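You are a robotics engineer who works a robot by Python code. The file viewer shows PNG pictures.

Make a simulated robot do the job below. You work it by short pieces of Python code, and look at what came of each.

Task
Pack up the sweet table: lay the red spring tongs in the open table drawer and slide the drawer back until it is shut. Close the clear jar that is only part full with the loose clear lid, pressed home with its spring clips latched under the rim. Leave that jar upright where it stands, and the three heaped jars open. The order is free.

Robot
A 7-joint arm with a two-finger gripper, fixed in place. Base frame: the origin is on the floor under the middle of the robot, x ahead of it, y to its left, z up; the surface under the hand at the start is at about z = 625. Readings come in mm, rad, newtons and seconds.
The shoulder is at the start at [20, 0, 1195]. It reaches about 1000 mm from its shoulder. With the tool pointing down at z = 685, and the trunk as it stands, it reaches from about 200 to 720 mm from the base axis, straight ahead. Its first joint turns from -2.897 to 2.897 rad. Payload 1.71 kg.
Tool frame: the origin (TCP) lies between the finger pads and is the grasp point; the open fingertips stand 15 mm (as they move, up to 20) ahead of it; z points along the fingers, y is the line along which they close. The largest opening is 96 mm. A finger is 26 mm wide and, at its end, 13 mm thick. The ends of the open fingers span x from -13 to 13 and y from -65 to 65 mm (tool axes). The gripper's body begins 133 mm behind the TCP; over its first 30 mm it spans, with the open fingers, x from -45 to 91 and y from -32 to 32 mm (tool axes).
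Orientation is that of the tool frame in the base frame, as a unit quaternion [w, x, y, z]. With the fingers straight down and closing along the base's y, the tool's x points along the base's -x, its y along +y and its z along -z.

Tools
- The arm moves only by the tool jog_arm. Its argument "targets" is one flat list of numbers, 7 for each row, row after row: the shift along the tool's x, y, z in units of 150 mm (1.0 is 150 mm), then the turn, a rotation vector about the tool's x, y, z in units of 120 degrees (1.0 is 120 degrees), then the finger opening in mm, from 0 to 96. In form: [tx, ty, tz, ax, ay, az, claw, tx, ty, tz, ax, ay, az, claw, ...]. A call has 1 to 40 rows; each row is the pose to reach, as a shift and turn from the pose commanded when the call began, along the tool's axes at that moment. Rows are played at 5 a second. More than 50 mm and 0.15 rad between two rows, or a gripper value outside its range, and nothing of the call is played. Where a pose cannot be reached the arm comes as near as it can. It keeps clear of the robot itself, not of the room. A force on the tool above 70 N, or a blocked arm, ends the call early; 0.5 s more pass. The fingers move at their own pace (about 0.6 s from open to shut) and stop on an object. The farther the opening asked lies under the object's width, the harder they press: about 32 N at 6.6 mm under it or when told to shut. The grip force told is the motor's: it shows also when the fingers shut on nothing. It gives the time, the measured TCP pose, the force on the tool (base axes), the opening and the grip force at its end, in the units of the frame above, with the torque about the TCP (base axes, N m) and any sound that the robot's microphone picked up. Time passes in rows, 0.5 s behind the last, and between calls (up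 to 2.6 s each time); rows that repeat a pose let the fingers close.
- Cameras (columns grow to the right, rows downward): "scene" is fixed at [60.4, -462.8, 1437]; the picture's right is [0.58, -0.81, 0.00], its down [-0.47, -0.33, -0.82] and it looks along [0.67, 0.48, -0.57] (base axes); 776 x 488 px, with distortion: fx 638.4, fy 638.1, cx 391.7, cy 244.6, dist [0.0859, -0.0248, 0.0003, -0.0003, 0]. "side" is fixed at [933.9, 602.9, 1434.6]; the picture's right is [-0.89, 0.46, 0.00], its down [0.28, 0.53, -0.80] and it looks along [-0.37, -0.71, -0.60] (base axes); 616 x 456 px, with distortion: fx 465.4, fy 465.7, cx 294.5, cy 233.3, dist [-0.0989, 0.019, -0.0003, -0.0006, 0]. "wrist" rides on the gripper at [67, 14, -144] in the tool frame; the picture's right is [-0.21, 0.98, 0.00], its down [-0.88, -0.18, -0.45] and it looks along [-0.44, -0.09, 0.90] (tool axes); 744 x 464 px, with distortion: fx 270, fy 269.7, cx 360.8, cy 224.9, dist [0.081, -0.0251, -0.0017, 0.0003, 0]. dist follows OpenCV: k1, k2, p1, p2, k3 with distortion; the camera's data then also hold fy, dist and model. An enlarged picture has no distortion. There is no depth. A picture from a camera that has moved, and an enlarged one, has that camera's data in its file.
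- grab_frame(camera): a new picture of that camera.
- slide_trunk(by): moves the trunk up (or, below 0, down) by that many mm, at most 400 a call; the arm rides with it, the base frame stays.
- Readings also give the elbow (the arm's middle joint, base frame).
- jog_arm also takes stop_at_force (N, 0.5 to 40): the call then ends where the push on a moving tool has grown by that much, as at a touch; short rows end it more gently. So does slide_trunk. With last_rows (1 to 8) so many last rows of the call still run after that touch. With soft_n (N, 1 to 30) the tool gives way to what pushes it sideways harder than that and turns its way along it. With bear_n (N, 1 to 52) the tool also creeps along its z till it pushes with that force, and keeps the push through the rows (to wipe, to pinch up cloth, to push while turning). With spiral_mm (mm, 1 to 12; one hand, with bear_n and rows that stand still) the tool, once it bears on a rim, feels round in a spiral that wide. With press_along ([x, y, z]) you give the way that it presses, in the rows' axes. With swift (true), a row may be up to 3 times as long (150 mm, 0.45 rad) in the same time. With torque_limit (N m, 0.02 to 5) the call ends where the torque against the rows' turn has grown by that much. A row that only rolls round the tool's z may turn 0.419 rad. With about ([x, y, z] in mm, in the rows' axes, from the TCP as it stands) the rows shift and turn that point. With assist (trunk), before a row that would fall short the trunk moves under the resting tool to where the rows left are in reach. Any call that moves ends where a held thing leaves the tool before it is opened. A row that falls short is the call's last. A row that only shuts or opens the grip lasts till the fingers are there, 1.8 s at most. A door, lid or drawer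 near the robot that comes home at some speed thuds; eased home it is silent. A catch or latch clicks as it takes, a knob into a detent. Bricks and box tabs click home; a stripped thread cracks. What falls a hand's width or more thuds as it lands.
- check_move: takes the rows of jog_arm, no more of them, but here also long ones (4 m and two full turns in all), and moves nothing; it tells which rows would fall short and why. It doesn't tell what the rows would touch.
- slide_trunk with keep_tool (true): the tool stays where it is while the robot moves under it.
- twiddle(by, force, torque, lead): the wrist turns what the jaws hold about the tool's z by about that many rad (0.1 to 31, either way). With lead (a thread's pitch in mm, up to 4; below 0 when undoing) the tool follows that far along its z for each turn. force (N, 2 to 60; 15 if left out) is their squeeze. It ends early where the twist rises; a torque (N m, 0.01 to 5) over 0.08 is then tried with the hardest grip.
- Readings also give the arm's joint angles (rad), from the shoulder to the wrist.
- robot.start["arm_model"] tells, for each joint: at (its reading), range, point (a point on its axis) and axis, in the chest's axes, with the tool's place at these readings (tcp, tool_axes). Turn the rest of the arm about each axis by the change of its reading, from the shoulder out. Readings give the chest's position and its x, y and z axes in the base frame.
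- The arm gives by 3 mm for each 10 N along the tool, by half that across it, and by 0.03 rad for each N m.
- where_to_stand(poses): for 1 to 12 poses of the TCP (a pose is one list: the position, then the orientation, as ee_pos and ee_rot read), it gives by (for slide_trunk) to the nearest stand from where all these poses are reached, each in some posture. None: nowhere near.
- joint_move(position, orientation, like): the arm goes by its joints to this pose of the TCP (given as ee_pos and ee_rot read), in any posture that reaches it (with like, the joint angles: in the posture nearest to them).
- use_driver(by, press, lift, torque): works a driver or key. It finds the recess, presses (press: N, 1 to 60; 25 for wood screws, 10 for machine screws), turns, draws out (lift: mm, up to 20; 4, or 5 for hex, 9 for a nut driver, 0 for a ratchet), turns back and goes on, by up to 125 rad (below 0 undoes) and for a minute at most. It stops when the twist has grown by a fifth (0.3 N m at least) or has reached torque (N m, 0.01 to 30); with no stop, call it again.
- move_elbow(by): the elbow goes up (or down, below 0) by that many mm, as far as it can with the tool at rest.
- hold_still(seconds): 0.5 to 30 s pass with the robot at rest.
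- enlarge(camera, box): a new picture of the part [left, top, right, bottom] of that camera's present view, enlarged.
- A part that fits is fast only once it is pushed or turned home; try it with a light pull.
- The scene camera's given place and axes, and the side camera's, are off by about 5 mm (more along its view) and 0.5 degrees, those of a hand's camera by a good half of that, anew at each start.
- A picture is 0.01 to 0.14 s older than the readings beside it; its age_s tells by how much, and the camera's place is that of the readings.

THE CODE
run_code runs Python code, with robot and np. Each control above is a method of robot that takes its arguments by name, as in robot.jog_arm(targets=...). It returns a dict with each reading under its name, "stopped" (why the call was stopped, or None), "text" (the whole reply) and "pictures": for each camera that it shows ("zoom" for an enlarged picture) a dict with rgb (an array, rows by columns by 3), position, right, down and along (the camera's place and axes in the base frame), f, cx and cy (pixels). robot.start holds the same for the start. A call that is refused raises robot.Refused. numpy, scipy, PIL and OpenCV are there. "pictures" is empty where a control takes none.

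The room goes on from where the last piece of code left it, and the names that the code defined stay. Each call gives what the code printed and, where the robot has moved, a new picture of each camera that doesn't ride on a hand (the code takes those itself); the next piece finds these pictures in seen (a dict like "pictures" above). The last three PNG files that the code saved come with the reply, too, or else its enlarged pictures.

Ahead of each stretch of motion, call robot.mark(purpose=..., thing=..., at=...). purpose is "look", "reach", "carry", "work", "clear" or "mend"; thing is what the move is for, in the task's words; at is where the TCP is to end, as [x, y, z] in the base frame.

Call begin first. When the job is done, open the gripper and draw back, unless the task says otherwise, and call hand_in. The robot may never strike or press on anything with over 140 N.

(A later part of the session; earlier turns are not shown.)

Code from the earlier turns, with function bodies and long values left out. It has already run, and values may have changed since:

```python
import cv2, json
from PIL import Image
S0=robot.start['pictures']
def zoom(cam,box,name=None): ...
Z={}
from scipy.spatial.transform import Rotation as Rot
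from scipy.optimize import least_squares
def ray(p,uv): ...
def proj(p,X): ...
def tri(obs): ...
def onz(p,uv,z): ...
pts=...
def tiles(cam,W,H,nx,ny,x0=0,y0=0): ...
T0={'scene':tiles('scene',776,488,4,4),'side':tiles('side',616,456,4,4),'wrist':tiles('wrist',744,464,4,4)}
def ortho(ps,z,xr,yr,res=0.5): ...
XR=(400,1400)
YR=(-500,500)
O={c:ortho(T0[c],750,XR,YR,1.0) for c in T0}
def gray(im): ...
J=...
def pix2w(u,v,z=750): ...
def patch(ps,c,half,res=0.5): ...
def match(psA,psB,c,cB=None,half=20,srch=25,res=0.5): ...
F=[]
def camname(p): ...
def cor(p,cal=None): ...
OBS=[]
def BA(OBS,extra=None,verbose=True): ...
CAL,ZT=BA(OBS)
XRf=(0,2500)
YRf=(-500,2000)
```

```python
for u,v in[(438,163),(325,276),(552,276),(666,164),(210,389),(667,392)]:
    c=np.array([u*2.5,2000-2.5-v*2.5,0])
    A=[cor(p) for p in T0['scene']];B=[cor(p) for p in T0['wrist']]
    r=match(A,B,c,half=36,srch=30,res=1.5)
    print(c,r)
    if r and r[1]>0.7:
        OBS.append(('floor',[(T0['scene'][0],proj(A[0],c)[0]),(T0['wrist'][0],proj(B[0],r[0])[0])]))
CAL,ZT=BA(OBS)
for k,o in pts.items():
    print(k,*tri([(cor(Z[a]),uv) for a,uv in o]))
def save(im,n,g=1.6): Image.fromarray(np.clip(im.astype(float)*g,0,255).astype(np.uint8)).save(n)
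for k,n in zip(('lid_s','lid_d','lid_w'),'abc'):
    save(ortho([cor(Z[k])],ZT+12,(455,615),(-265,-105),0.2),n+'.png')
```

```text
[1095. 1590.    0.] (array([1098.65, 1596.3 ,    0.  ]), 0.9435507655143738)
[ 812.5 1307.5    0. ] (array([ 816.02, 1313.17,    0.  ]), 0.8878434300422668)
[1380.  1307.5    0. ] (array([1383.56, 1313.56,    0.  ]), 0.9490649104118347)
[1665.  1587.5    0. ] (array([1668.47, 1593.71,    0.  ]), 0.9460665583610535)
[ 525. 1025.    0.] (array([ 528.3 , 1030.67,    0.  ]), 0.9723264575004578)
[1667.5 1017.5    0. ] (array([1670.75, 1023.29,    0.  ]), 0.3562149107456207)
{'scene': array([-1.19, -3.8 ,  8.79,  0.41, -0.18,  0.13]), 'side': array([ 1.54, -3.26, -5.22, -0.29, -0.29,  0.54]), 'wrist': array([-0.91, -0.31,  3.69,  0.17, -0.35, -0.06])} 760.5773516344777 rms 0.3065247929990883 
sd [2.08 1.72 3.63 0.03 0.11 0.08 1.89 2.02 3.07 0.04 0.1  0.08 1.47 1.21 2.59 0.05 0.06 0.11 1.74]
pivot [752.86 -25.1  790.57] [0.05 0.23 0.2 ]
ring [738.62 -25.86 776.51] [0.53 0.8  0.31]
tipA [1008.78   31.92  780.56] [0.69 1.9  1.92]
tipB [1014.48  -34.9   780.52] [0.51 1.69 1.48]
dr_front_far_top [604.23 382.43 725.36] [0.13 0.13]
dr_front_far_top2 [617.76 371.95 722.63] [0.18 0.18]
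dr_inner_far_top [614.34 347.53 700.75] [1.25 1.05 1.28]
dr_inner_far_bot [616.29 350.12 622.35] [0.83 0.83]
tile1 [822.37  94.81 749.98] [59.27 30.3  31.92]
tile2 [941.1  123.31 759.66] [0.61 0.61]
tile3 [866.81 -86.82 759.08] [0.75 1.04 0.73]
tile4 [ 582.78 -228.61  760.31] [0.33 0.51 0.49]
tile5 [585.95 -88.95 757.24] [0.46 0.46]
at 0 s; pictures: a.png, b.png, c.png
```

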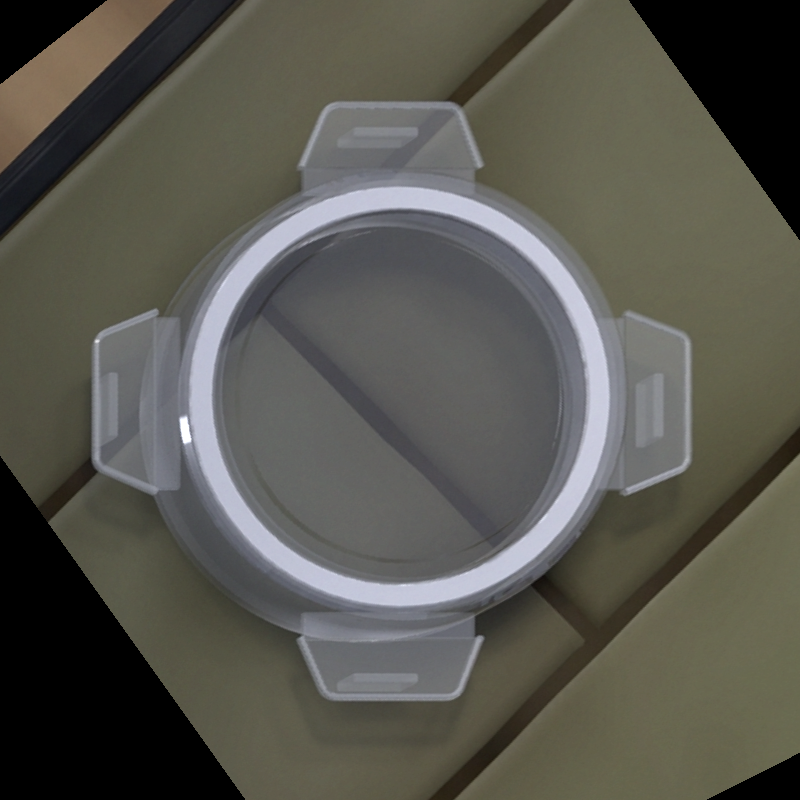

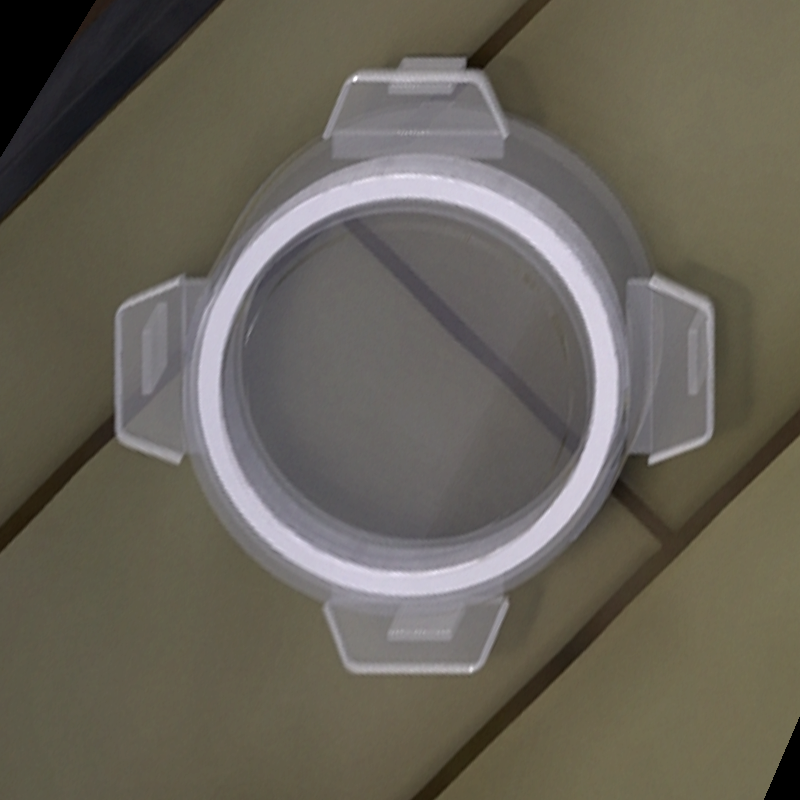

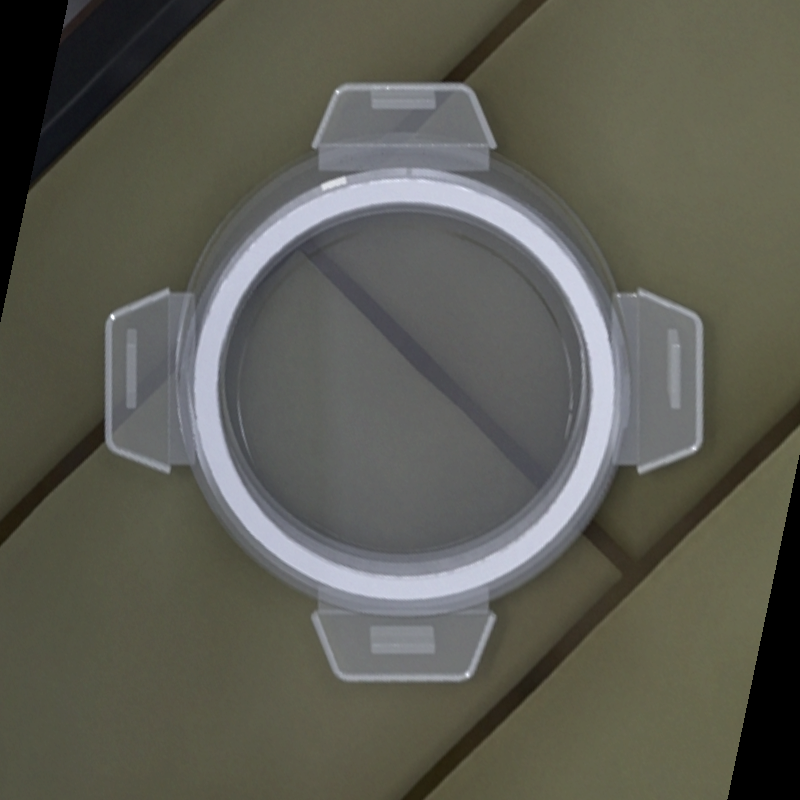

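```python
Z['f_s']=zoom('scene',[150,0,350,165],'a.png')
Z['f_d']=zoom('side',[290,40,450,210],'b.png')
Z['f_s2']=zoom('scene',[205,90,305,160],'c.png')
```

```text
at 0 s; pictures: a.png, b.png, c.png
```

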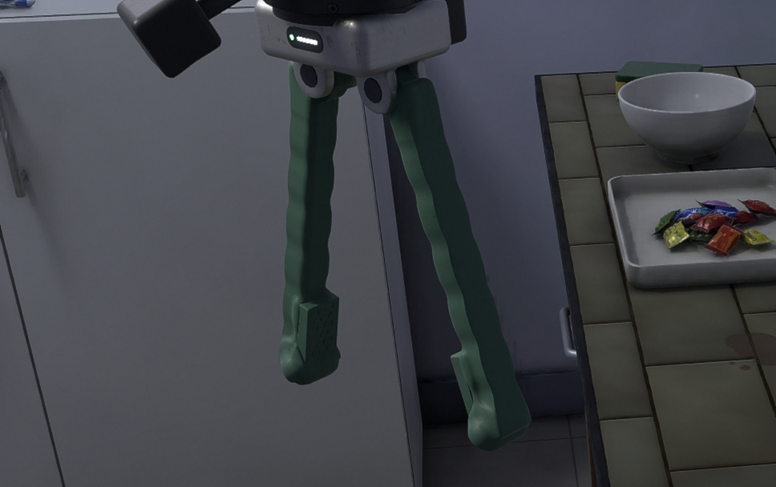

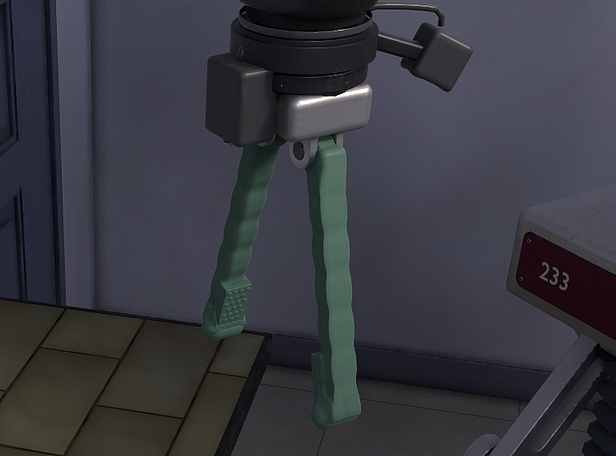

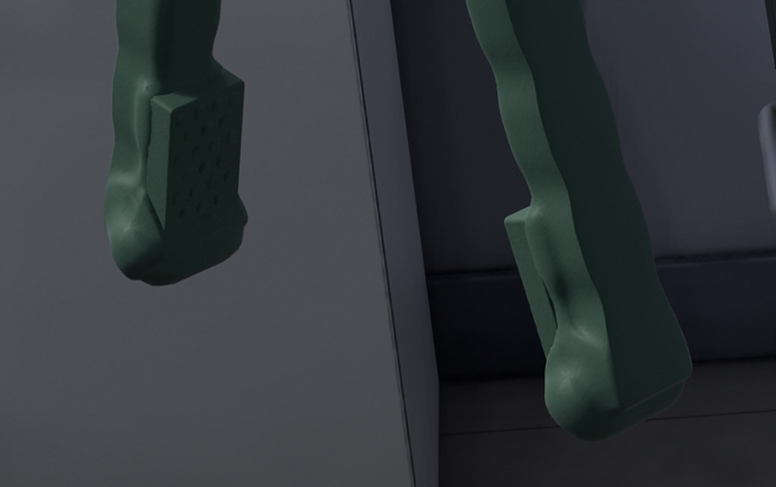

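```python
Z['f_d2']=zoom('side',[315,120,405,205]);save(Z['f_d2']['rgb'],'a.png')
Z['f_w1']=zoom('wrist',[215,195,335,295]);save(Z['f_w1']['rgb'],'b.png')
Z['f_w2']=zoom('wrist',[410,160,530,260]);save(Z['f_w2']['rgb'],'c.png')
```

```text
at 0 s; pictures: a.png, b.png, c.png
```

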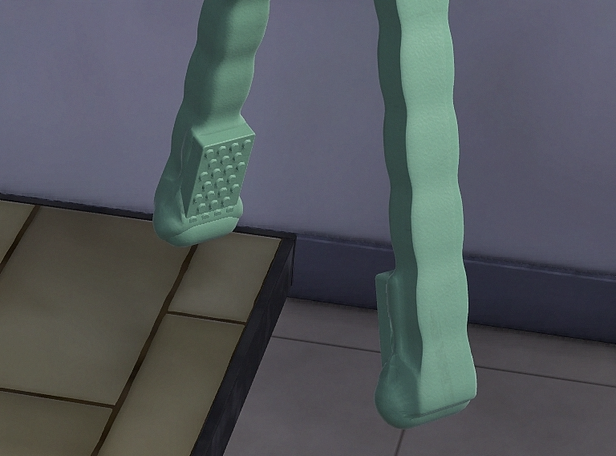

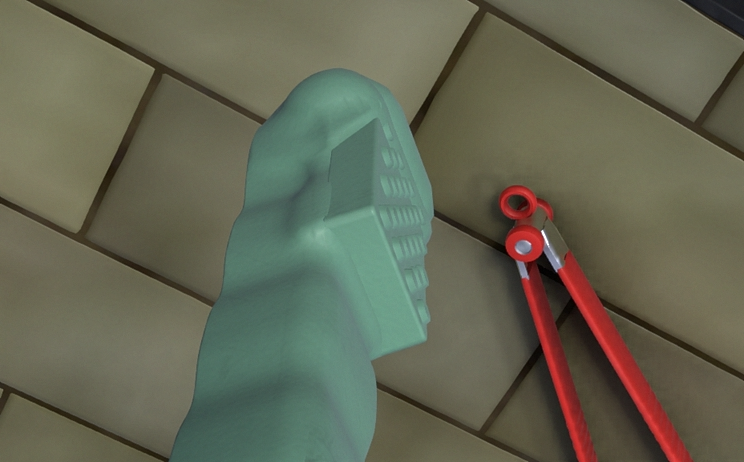

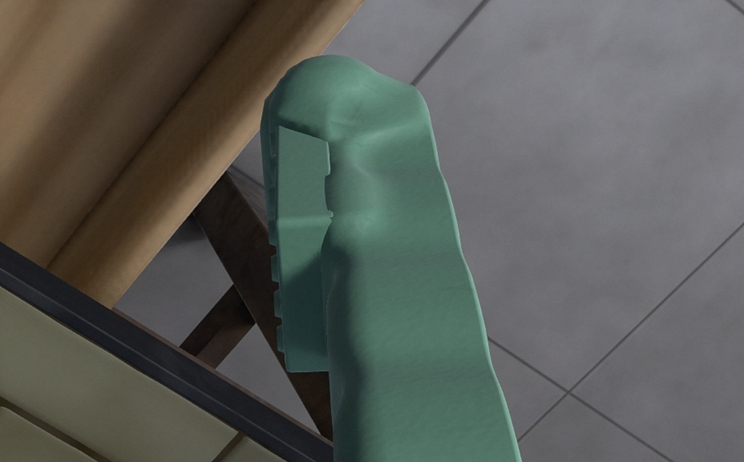

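```python
def q2R(q): return Rot.from_quat([q[1],q[2],q[3],q[0]]).as_matrix()
def R2q(R):
    q=Rot.from_matrix(R).as_quat();return [float(q[3]),float(q[0]),float(q[1]),float(q[2])]
P0=np.array(robot.start['ee_pos']);R0=q2R(robot.start['ee_rot'])
fp={'m_top_near':[('f_w1',(373,207)),('f_d2',(255,134))],
'm_top_far':[('f_w1',(426,341)),('f_d2',(204,147)),('f_s2',(504,219))],
'm_bot_near':[('f_w1',(378,119)),('f_d2',(238,203))],
'p_top_near':[('f_w2',(277,219)),('f_s2',(170,108))],
'p_top_far':[('f_w2',(287,372)),('f_s2',(244,83)),('f_d2',(375,276))],
'p_bot_near':[('f_w2',(279,126)),('f_s2',(163,235))],
'piv_p':[('f_s',(310,77))],}
for k,o in fp.items():
    if len(o)>1:
        X,e=tri([(cor(Z[a]),uv) for a,uv in o]);print(k,R0.T@(X-P0),e)
# drawer
dp={'h_far':[('d_s',(166,241)),('d_d',(498,317)),('d_w',(526,62))],
'h_near':[('d_s',(146,356)),('d_d',(503,219))]}
for k,o in dp.items(): print(k,*tri([(cor(Z[a]),uv) for a,uv in o]))
for c,n,z in(('scene','a',700),('side','b',700),('wrist','c',700)):
    save(ortho([cor(p) for p in T0[c]],z,(250,950),(-200,500),0.8),n+'.png')
```

```text
m_top_near [  9.59 -41.38 -26.21] [0.21 0.21]
m_top_far [ -3.72 -38.95 -25.5 ] [4.57 4.4  8.6 ]
m_bot_near [  9.72 -48.14  -1.26] [0.41 0.41]
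p_top_near [  9.77  41.62 -26.75] [0.09 0.09]
p_top_far [ -8.12  41.72 -25.85] [0.3  0.21 0.26]
p_bot_near [ 9.34 49.31 -0.09] [0.26 0.26]
h_far [459.23 284.09 672.29] [1.37 1.09 1.82]
h_near [380.22 204.25 672.16] [0.12 0.12]
at 0 s; pictures: a.png, b.png, c.png
```

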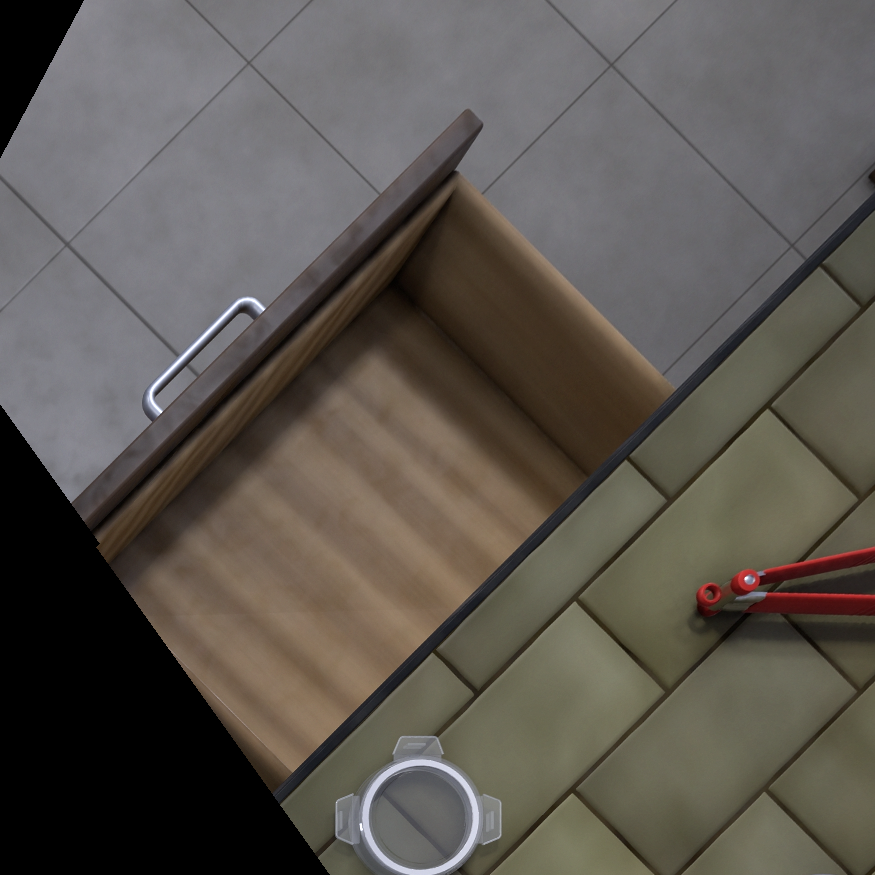

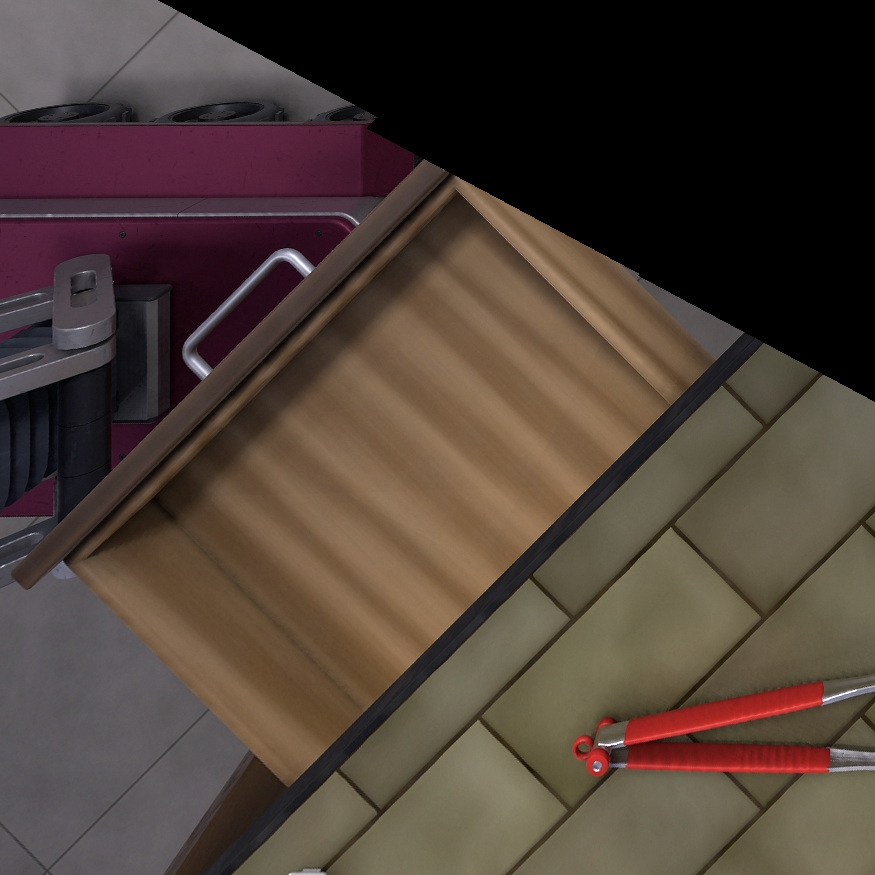

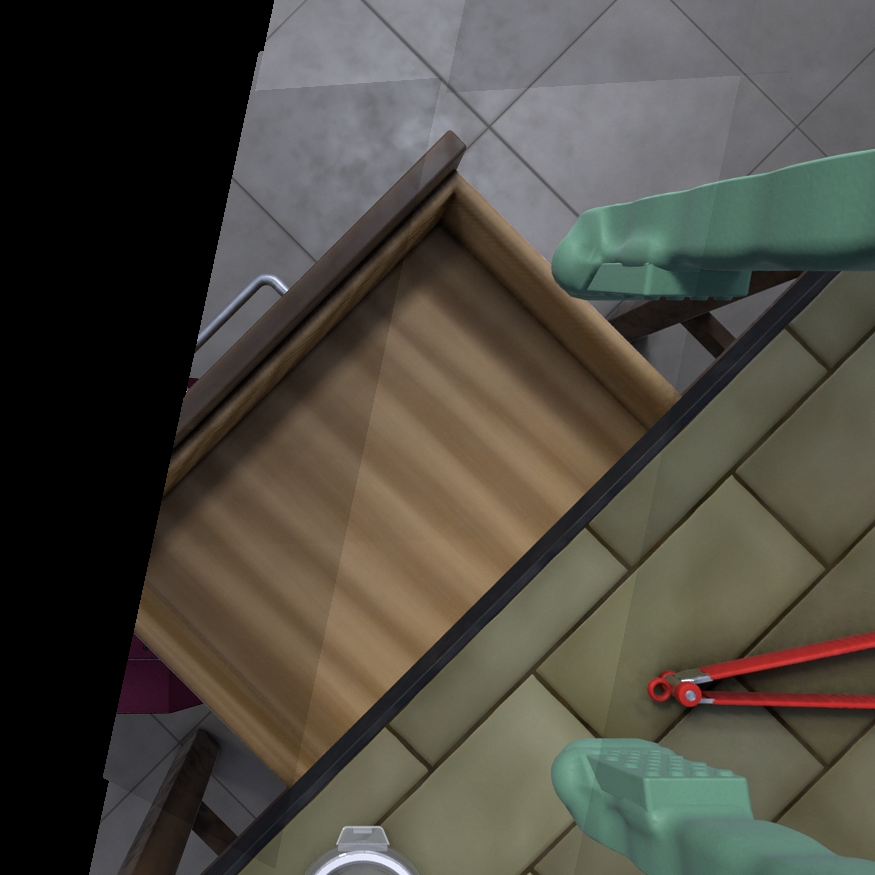

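```python
print(tri([(cor(Z['jar_s']),(398,121)),(cor(Z['jar_d']),(289,99)),(cor(Z['jar_w']),(257,300))]))
Xj=tri([(cor(Z['jar_s']),(398,121)),(cor(Z['jar_d']),(289,99)),(cor(Z['jar_w']),(257,300))])[0]
Z['rim_s']=zoom('scene',[530,300,655,375]);Z['rim_d']=zoom('side',[170,150,255,200]);Z['rim_w']=zoom('wrist',[30,240,140,315])
ims=[ortho([cor(Z[k])],Xj[2],(Xj[0]-60,Xj[0]+60),(Xj[1]-60,Xj[1]+60),0.2)[:600,:600] for k in('rim_s','rim_d','rim_w')]
save(np.hstack(ims),'a.png',2)
Z['o_s']=zoom('scene',[270,80,390,230]);save(Z['o_s']['rgb'],'b.png',2)
Z['o_w']=zoom('wrist',[560,285,720,410]);save(Z['o_w']['rgb'],'c.png',2)
```

```text
(array([ 672.51, -315.56,  906.51]), array([0.13, 0.08, 0.2 ]))
at 0 s; pictures: a.png, b.png, c.png
```

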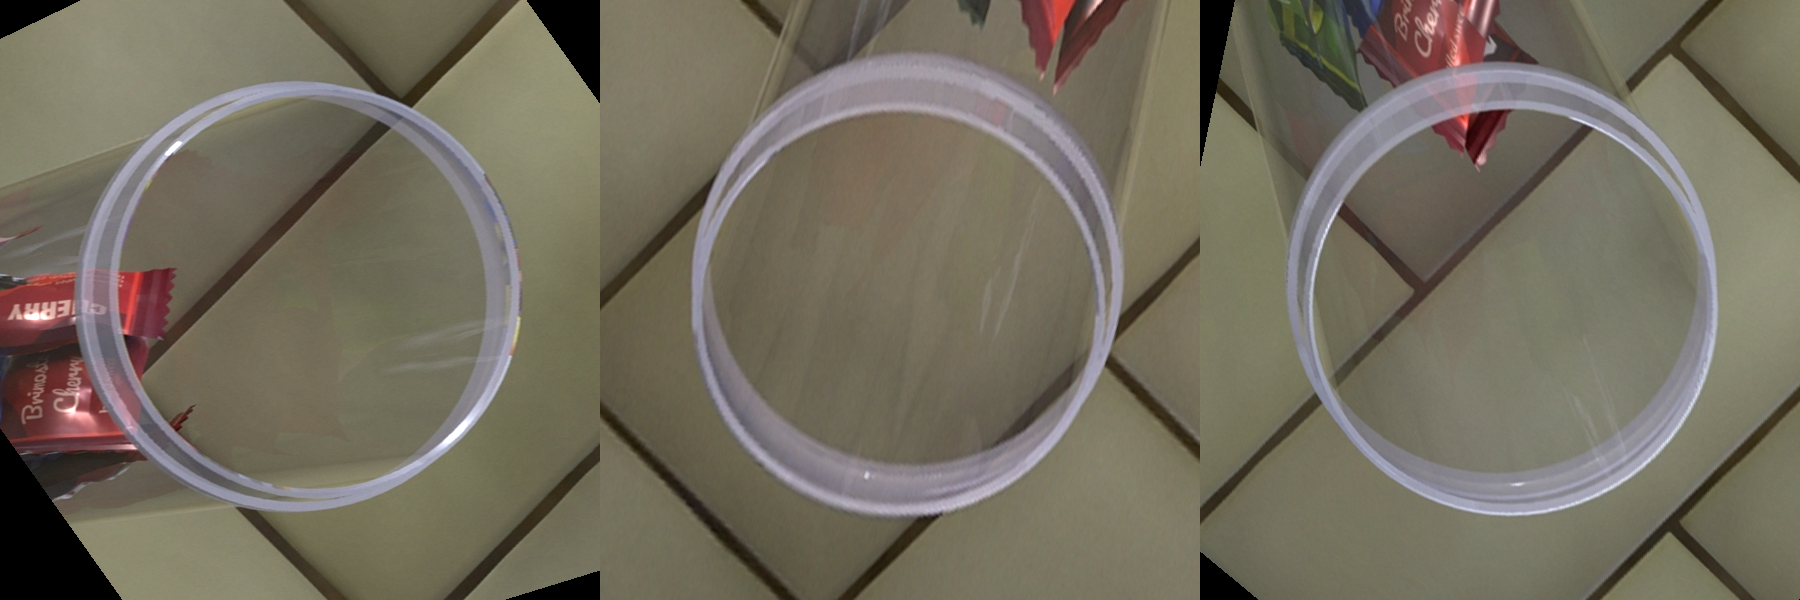

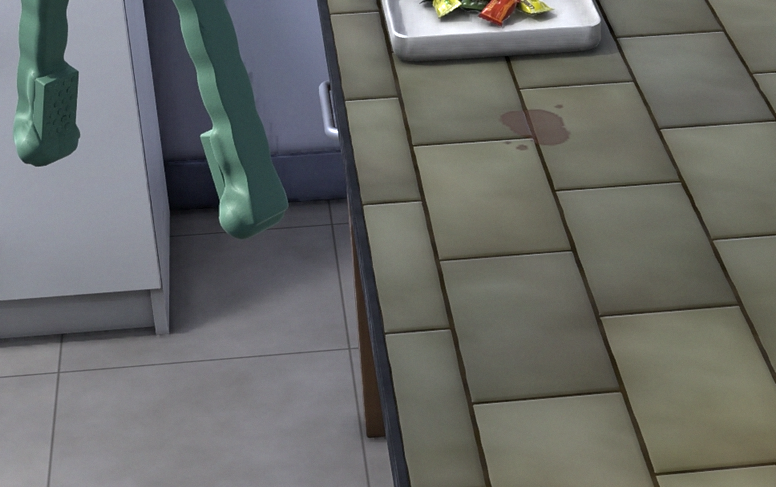

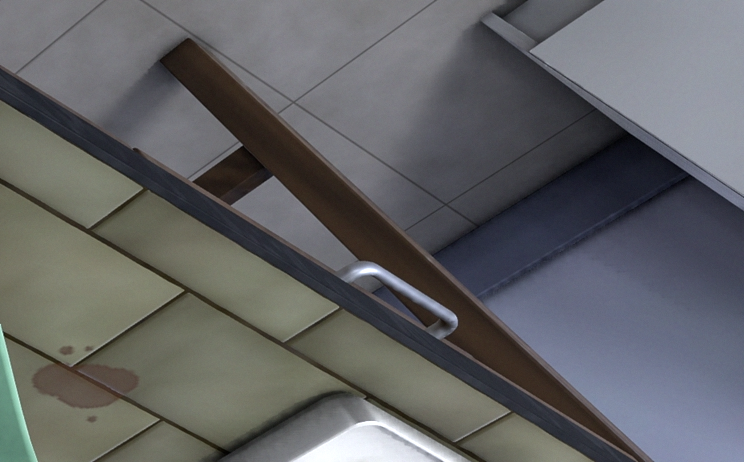

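```python
e1=onz(cor(Z['d_s']),(537,5),ZT);e2=onz(cor(Z['d_s']),(618,482),ZT);e3=onz(cor(Z['o_s']),(329,5),ZT)
print(e1,e2,e3)
U=(e3-e2)/np.linalg.norm(e3-e2);N=np.array([U[1],-U[0],0]);EZ=np.array([0,0,1.])
print(U,np.degrees(np.arctan2(U[1],U[0])),[e@N for e in(e1,e2,e3)])
for o in([('o_s',(328,131)),('o_w',(366,267))],[('o_s',(323,88)),('o_w',(451,321))]):
    X,e=tri([(cor(Z[a]),uv) for a,uv in o]);print(X,e,X@U,X@N)
for k,o in {**dp,**{k:v for k,v in pts.items() if k.startswith('dr')}}.items():
    X,e=tri([(cor(Z[a]),uv) for a,uv in o]);print(k,X,X@U,X@N)
def Rz(a): return Rot.from_euler('z',a,degrees=True).as_matrix()
def Ry(a): return Rot.from_euler('y',a,degrees=True).as_matrix()
def Rx(a): return Rot.from_euler('x',a,degrees=True).as_matrix()
RD=np.diag([-1.,1,-1])
def ori(yaw,lean=0): return Rz(yaw)@Ry(-lean)@RD   # lean>0: fingers point outward along yaw
def pose(p,R): return [float(v) for v in p]+R2q(R)
for x in(820,850,870):
    for l in(15,20,25,30,35,40):
        print(x,l,robot.where_to_stand(poses=[pose([x,-18,785],ori(5,l))])['text'])
for yaw in(-90,-45,0,45,90):
    for z in (920,960): print(yaw,z,robot.where_to_stand(poses=[pose([673,-315,z],ori(yaw,0))])['text'])
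```

```text
[779.84 167.79 760.58] [ 443.22 -167.41  760.58] [1419.97  807.49  760.58]
[0.71 0.71 0.  ] 44.945916344070305 [np.float64(432.1576985230599), np.float64(431.59867481298073), np.float64(431.5986748129808)]
[1338.94  744.26  682.9 ] [0.42 0.42] 1473.4412690508298 419.113212166484
[1436.8   837.68  669.58] [1.78 1.78] 1608.7033152805764 422.1209882750706
h_far [459.23 284.09 672.29] 525.7215053671462 123.34965941640903
h_near [380.22 204.25 672.16] 413.4025064925383 124.03950955905573
dr_front_far_top [604.23 382.43 725.36] 697.8207202409313 156.1770614594728
dr_front_far_top2 [617.76 371.95 722.63] 699.9935833841048 173.14844557030654
dr_inner_far_top [614.34 347.53 700.75] 680.3231623071067 188.01768474492437
dr_inner_far_bot [616.29 350.12 622.35] 683.534899887033 187.56474254643388
820 15 by: None
820 20 by: None
820 25 by: -100.0
820 30 by: -100.0
820 35 by: -200.0
820 40 by: -200.0
850 15 by: None
850 20 by: None
850 25 by: None
850 30 by: -200.0
850 35 by: -200.0
850 40 by: -200.0
870 15 by: None
870 20 by: None
870 25 by: None
870 30 by: None
870 35 by: -200.0
870 40 by: -200.0
-90 920 by: None
-90 960 by: None
-45 920 by: None
-45 960 by: None
0 920 by: None
0 960 by: None
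45 920 by: None
45 960 by: None
90 920 by: None
90 960 by: None
at 0 s; pictures: scene, side
```

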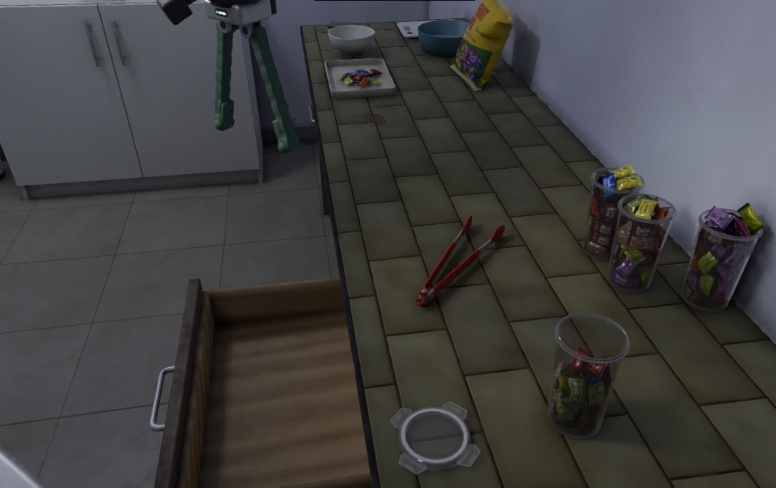

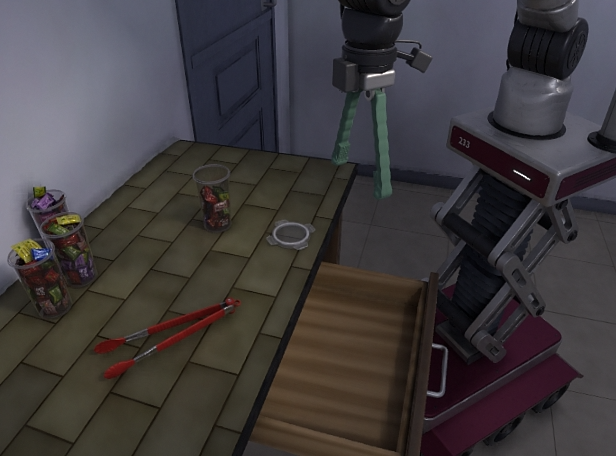

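```python
AM=robot.start['arm_model']
def FK(q,chest=None,axes=None):
    Rm=np.eye(3);t=np.zeros(3);ptsj=[]
    for i in range(7):
        a=np.array(AM['axis'][i]);a=a/np.linalg.norm(a);p=np.array(AM['point'][i])
        ptsj.append(Rm@p+t)
        Ri=Rot.from_rotvec(a*(q[i]-AM['at'][i])).as_matrix()
        t=Rm@(p-Ri@p)+t;Rm=Rm@Ri
    C=np.array(axes if axes is not None else robot.start['chest axes']).T;c=np.array(chest if chest is not None else robot.start['chest position'])
    return C@(Rm@np.array(AM['tcp'])+t)+c,C@Rm@np.array(AM['tool_axes']).T,[C@p+c for p in ptsj]
print(FK(robot.start['joint angles']))
CP,CR=P0.copy(),R0.copy()
def row(p,R,g,P=None,Rc=None):
    P=CP if P is None else P;Rc=CR if Rc is None else Rc
    return list(Rc.T@(np.array(p,float)-P)/150)+list(Rot.from_matrix(Rc.T@R).as_rotvec()/np.radians(120))+[g]
def chk(ps): return robot.check_move(targets=[float(v) for p,R in ps for v in row(p,R,96)])['text']
for l in(0,3,6,10,15):
    print(l,chk([([673,-315,925],ori(-25,l))]))
for x,l in((820,30),(820,35),(820,40),(840,35),(840,40),(840,45),(860,45),(860,50)):
    print(x,l,chk([([x,-18,782],ori(5,l))]))
Z['tr']=zoom('side',[400,100,616,400]);save(Z['tr']['rgb'],'a.png',2)
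```

```text
(array([ 554.41,  118.25, 1106.91]), array([[-1.  , -0.  ,  0.01],
       [-0.  ,  1.  ,  0.  ],
       [-0.01,  0.  , -1.  ]]), [array([  19.88,    0.  , 1024.97]), array([  19.91,    0.  , 1194.3 ]), array([  80.61,   15.22, 1297.62]), array([ 254.56,   57.38, 1518.59]), array([ 363.48,   80.25, 1490.96]), array([ 550.85,  117.86, 1363.83]), array([ 551.79,  117.99, 1293.89])])
0 every row is in reach
3 every row is in reach
6 every row is in reach
10 every row is in reach
15 every row is in reach
820 30 every row is in reach
820 35 every row is in reach
820 40 every row is in reach
840 35 every row is in reach
840 40 every row is in reach
840 45 every row is in reach
860 45 every row is in reach
860 50 every row is in reach
at 0 s; pictures: scene, side, a.png
```

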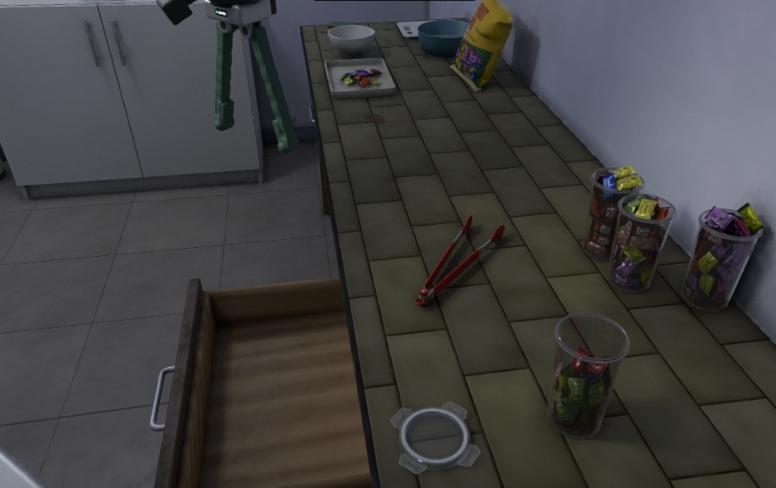

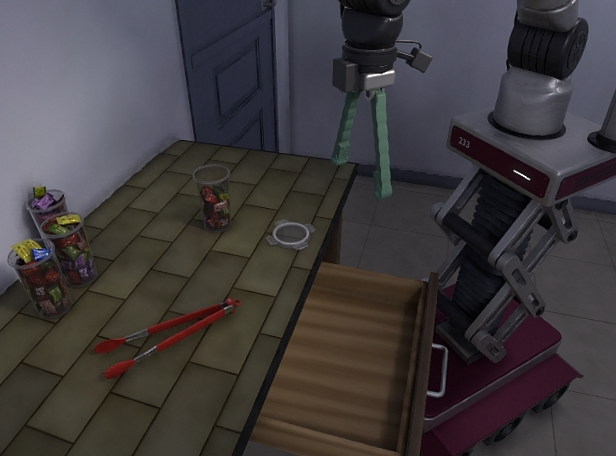

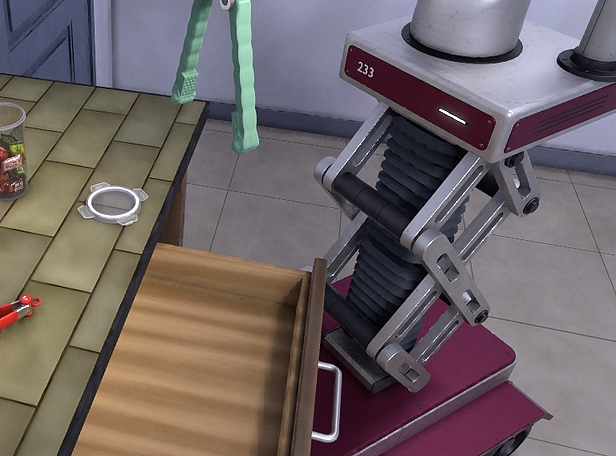

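```python
tp={'A_red_end_top':[('t_s',(362,170)),('t_d',(273,254)),('t_w',(418,308))],
'B_red_end_top':[('t_s',(463,202)),('t_d',(242,191)),('t_w',(339,326))],
'A_red_start_top':[('t_d',(521,118)),('t_w',(302,110))],
'B_red_start_top':[('t_s',(281,362)),('t_d',(508,99)),('t_w',(272,118))]}
for k,o in tp.items(): print(k,*tri([(cor(Z[a]),uv) for a,uv in o]))
save(np.vstack([ortho([cor(Z[k])],786,(720,1040),(-70,50),0.3) for k in('t_s','t_d','t_w')]),'a.png',2)
from scipy.interpolate import CubicSpline, PchipInterpolator
from scipy.spatial.transform import Slerp
from scipy.ndimage import gaussian_filter1d
CG=96.
def plan(wps,v=38,wr=0.12,blend=25,acc=3,P=None,Rc=None,G=None,dec=None):
    """wps: list of (p,R,g). corner-blended, eased path -> list of (p,R,g)"""
    W=[(CP if P is None else P,CR if Rc is None else Rc,CG if G is None else G)]+[(np.array(p,float),R,g) for p,R,g in wps]
    L=[0]
    for a,b in zip(W,W[1:]):
        L.append(L[-1]+max(np.linalg.norm(b[0]-a[0]),Rot.from_matrix(a[1].T@b[1]).magnitude()/wr*v,1e-3))
    s=np.linspace(0,L[-1],max(int(L[-1]*2),20));ds=s[1]-s[0]
    Pp=np.stack([np.interp(s,L,[w_[0][i] for w_ in W]) for i in range(3)],1)
    Gg=np.interp(s,L,[w_[2] for w_ in W])
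    Q=Slerp(L,Rot.from_matrix([w_[1] for w_ in W]))(np.clip(s,0,L[-1])).as_quat()
    for i in range(1,len(Q)):
        if Q[i]@Q[i-1]<0: Q[i]*=-1
    def sm(A):
        if blend<=0 or len(W)==2: return A
        k=min(int(4*blend/ds),len(A)-1)
        E=np.concatenate([2*A[0]-A[k:0:-1],A,2*A[-1]-A[-2:-k-2:-1]])
        return gaussian_filter1d(E,blend/ds,axis=0,radius=k)[k:-k]
    Pp=sm(Pp);Q=sm(Q);Rr=Rot.from_quat(Q)
    d=np.maximum(np.linalg.norm(np.diff(Pp,axis=0),axis=1),(Rr[:-1].inv()*Rr[1:]).magnitude()/wr*v)+1e-9
    S=np.r_[0,np.cumsum(d)];dec=dec or acc
    n=1
    while True:
        st=np.array([min(1,(i+1)/(acc+1),(n-i)/(dec+1)) for i in range(n)])*v
        if st.sum()>=S[-1]: break
        n+=1
    si=np.cumsum(st)/st.sum()*S[-1]
    return [(np.array([np.interp(x,S,Pp[:,i]) for i in range(3)]),Rot.from_quat([np.interp(x,S,Q[:,i]) for i in range(4)]).as_matrix(),float(np.interp(x,S,Gg))) for x in si]
def flat(path): return [float(x) for p,R,g in path for x in row(p,R,float(np.clip(g,0,96)))]
LOG=[]
def run(path,show=True,**kw):
    global CP,CR,CG,LAST
    r=robot.jog_arm(targets=flat(path),**kw)
    LAST=r;LOG.append({k:v for k,v in r.items() if k!='pictures'})
    if r['stopped'] or any(k in kw for k in('soft_n','bear_n')):
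        CP,CR=np.array(r['ee_pos'],float),q2R(r['ee_rot']);CG=path[-1][2]
    else: CP,CR,CG=path[-1]
    if show: print(r['text'],'\nstopped:',r['stopped'],'cmd',path[-1][0],'err',np.array(r['ee_pos'])-path[-1][0],np.degrees(Rot.from_matrix(q2R(r['ee_rot'])@path[-1][1].T).as_rotvec()))
    return r
piv=np.array([752.9,-25.1,0]);tdir=np.array([1011.6,-1.5,0])-piv;tdir/=np.linalg.norm(tdir);tyaw=np.degrees(np.arctan2(tdir[1],tdir[0]))
GT=piv+tdir*85+EZ*787;RT=ori(tyaw,33)
print(GT,tyaw)
pre=GT+EZ*65-tdir*25
pa=plan([(pre,RT,68)],v=42)
print(len(pa),robot.check_move(targets=flat(pa+[(GT,RT,68)]))['text'])
q=np.array(AM['at']);
for a in(0.035,0.2,0.4,0.6,0.8):
    q[3]=a;j=FK(q)[2];print(a,np.linalg.norm(j[5]-j[1]))
```

```text
A_red_end_top [910.33  13.1  783.4 ] [0.51 0.05 0.55]
B_red_end_top [914.63 -35.06 783.  ] [0.65 0.56 0.87]
A_red_start_top [769.96 -14.16 784.7 ] [0.5 0.5]
B_red_start_top [771.63 -31.39 783.98] [0.74 0.98 0.65]
[837.55 -17.38 787.  ] 5.212400608104458
12 every row is in reach
0.035 741.2883235037266
0.2 744.0734248339605
0.4 740.7156840788797
0.6 730.0140686669893
0.8 712.0780762218212
at 0 s; pictures: scene, side, a.png
```

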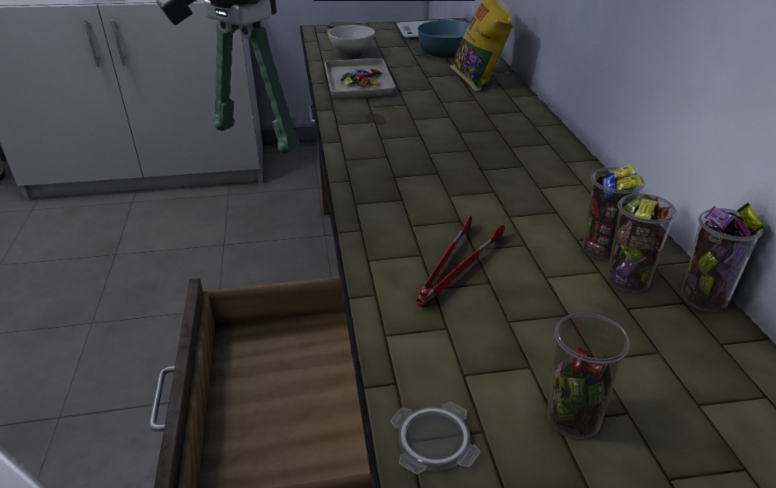

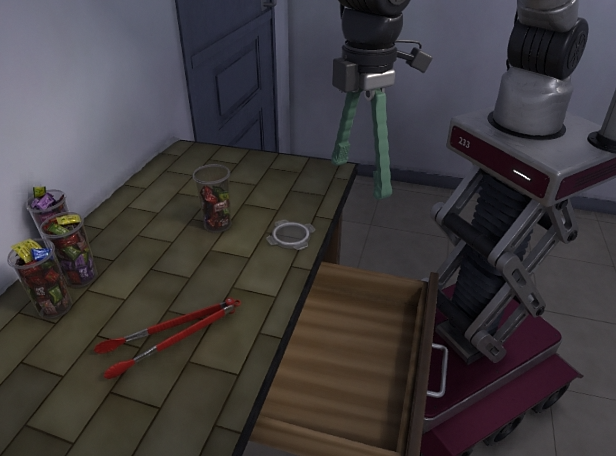

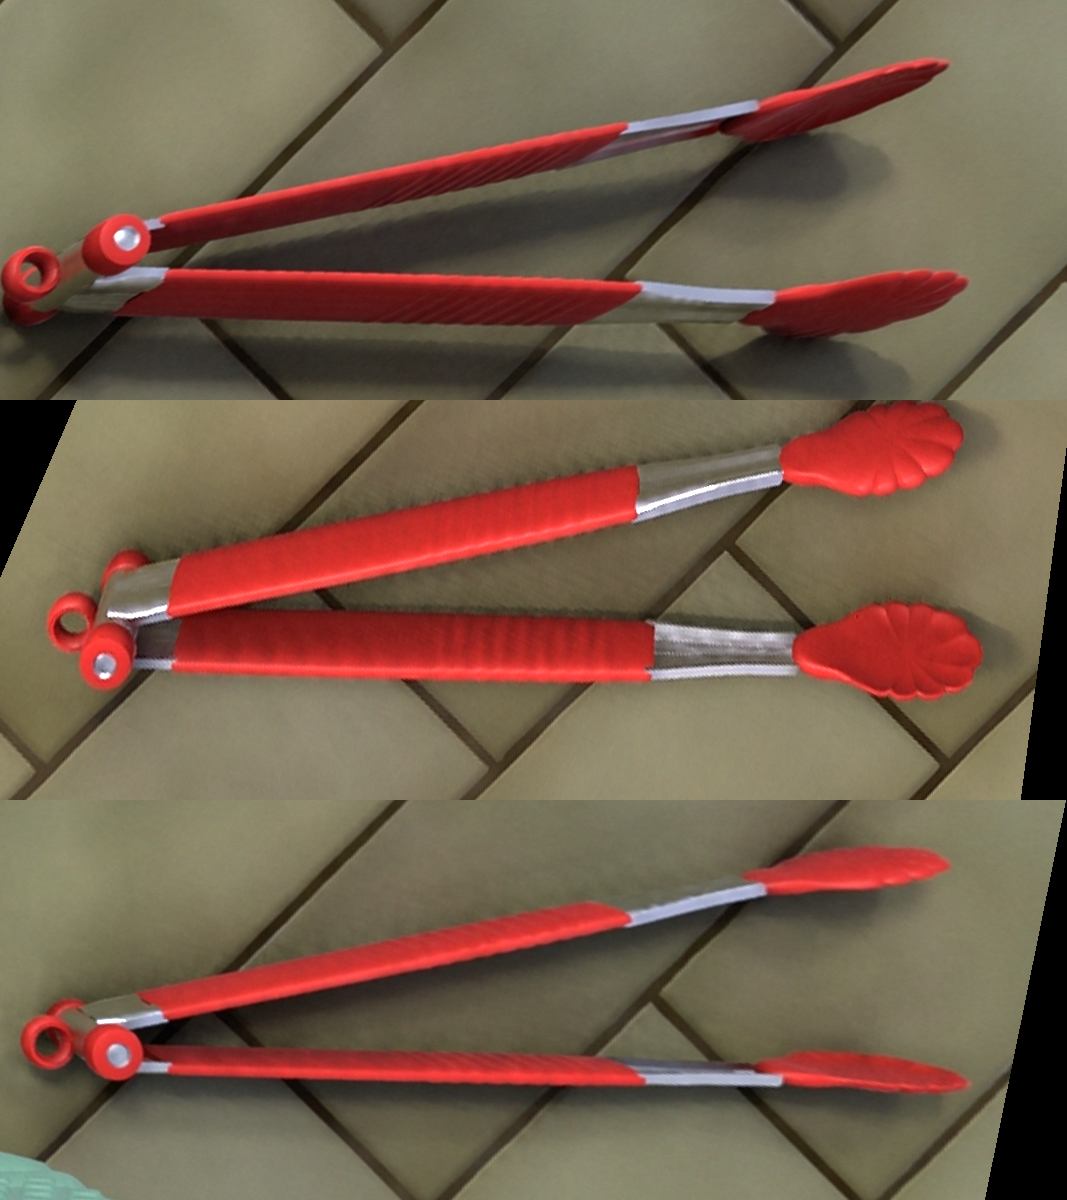

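```python
robot.mark(purpose='reach',thing='red spring tongs',at=[float(v) for v in GT])
r=run(pa)
print(FK(r['joint angles'],r['chest position'],r['chest axes'])[:2])
W1=robot.grab_frame(camera='wrist')['pictures']['wrist'];save(W1['rgb'],'a.png')
T1=tiles('wrist',744,464,4,4)
```

```text
time_s: 4.0
ee_pos: [812.1, -20.6, 853.7]
ee_rot: [0.284, -0.046, 0.958, 0.013]
force: [-0.2, 0.5, -0.1]
moment: [0.01, -0.01, -0.01]
gripper_width: 66.9
grasp_force: 0.0
joint angles: [0.117, 1.183, 0.119, 1.255, -0.023, 0.122, -0.176]
elbow: [405.0, -38.8, 1309.5]
joints allow a turn about the tool's z of: [4.014, -3.665]
trunk travel left (down, up): [-275.0, 111.0]
chest position: [19.9, 0.0, 1193.9]
chest axes: [[0.9999, 0.0003, -0.0167], [-0.0003, 1.0, 0.0], [0.0167, 0.0, 0.9999]] 
stopped: None cmd [812.65 -19.65 852.  ] err [-0.55 -0.95  1.7 ] [-0.07 -0.03  0.26]
(array([797.43, -20.16, 867.6 ]), array([[-0.83, -0.09,  0.56],
       [-0.08,  1.  ,  0.05],
       [-0.56, -0.  , -0.83]]))
at 4 s; pictures: scene, side, a.png
```

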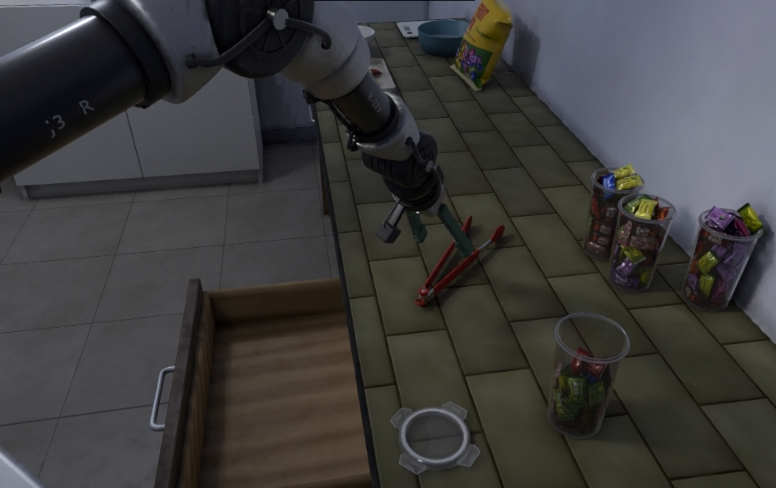

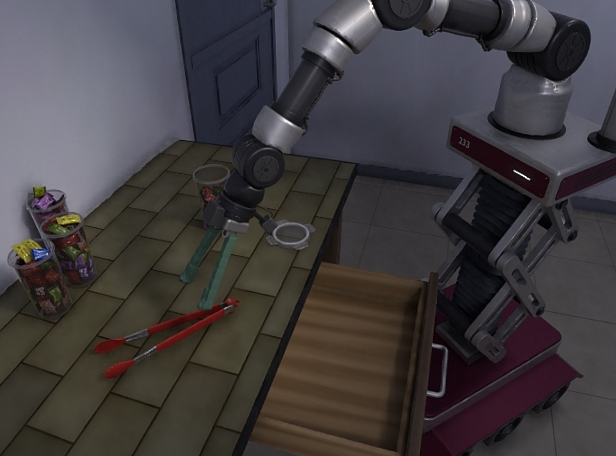

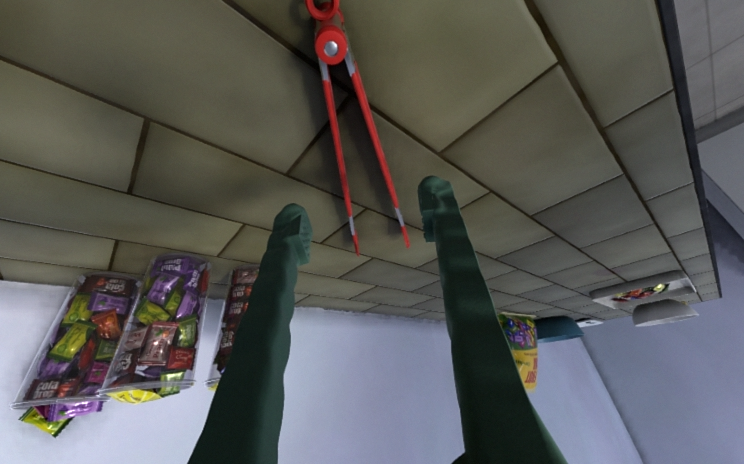

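```python
def addview(Tw,thr=0.85,maxd=600):
    A={c:[cor(p) for p in T0[c]] for c in T0};B=[cor(p) for p in Tw];n=0
    for kind,o in OBS:
        if kind!='table': continue
        p,uv=o[0];c=onz(cor(p),uv,ZT)
        if np.linalg.norm(c-B[0]['position'])>maxd: continue
        r=match(A[camname(p)],B,c,half=16,srch=12)
        if r and r[1]>thr:
            print(c,r[0]-c,round(r[1],2));o.append((Tw[0],proj(B[0],r[0])[0]));n+=1
    return n
addview(T1,maxd=400)
CAL,ZT=BA(OBS)
for k in('pivot','tipA','tipB','dr_inner_far_bot'):
    print(k,*tri([(cor(Z[a]),uv) for a,uv in pts[k]]))
print(tri([(cor(Z['jar_s']),(398,121)),(cor(Z['jar_d']),(289,99)),(cor(Z['jar_w']),(257,300))]))
print(onz(cor(W1),(331,48),ZT+30))
```

```text
[ 795.92 -160.07  760.58] [-1.46  0.48  0.  ] 0.95
[ 937.02 -159.65  760.58] [-2.03  0.51  0.  ] 0.97
[1003.32  -82.94  760.58] [-1.85  0.21  0.  ] 0.88
[863.98 -85.39 760.58] [-1.57  0.14  0.  ] 0.96
[800.68 121.47 760.58] [-1.04 -0.15  0.  ] 0.96
[864.98  57.93 760.58] [-1.17 -0.    0.  ] 0.97
[843.88 223.76 760.58] [-0.87  0.05  0.  ] 0.87
[866.95 196.68 760.58] [-1.02 -0.03  0.  ] 0.97
[942.2  122.11 760.58] [-1.15 -0.09  0.  ] 0.97
{'scene': array([-0.59, -2.68, 10.56,  0.41, -0.2 ,  0.12]), 'side': array([ 1.16, -1.87, -3.88, -0.28, -0.3 ,  0.53]), 'wrist': array([-1.  , -0.6 ,  5.51,  0.17, -0.35, -0.08])} 759.1245489185227 rms 0.32327120896479317 
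sd [1.28 1.27 1.66 0.03 0.04 0.04 1.08 1.1  1.05 0.04 0.05 0.04 1.35 0.89 0.63 0.05 0.02 0.04 0.89]
pivot [753.31 -25.15 789.09] [0.05 0.23 0.19]
tipA [1009.06   31.92  779.09] [0.68 1.89 1.91]
tipB [1014.78  -34.86  779.05] [0.51 1.68 1.47]
dr_inner_far_bot [616.67 349.73 621.08] [0.82 0.82]
(array([ 673.09, -315.47,  904.96]), array([0.15, 0.08, 0.22]))
[752.68 -25.29 789.12]
at 4 s; pictures: none, as the robot has not moved
```

```python
GT[2]=785.5
pa=plan([(GT,RT,64)],v=22,acc=2)
pa+=[(GT,RT,g) for g in(45,30,15,0)]
r=run(pa)
W2=robot.grab_frame(camera='wrist')['pictures']['wrist'];save(W2['rgb'],'a.png')
save(zoom('side',[85,270,270,400])['rgb'],'b.png')
```

```text
time_s: 8.1
ee_pos: [834.6, -18.4, 785.7]
ee_rot: [0.28, -0.045, 0.959, 0.013]
force: [-0.3, 0.0, 0.0]
mean force: [0.04, 0.07, -0.12]
moment: [-0.03, 0.04, -0.02]
gripper_width: 12.7
grasp_force: 31.6
joint angles: [0.103, 1.379, 0.12, 1.018, -0.028, 0.169, -0.183]
elbow: [422.2, -38.0, 1232.1]
joints allow a turn about the tool's z of: [3.84, -3.491]
trunk travel left (down, up): [-275.0, 111.0]
chest position: [20.1, -0.1, 1193.9]
chest axes: [[0.9999, 0.0002, -0.0169], [-0.0002, 1.0, 0.0001], [0.0169, -0.0001, 0.9999]] 
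stopped: None cmd [837.55 -17.38 785.5 ] err [-2.95 -1.02  0.2 ] [-0.06  0.44  0.16]
at 8 s; pictures: scene, side, a.png, b.png
```

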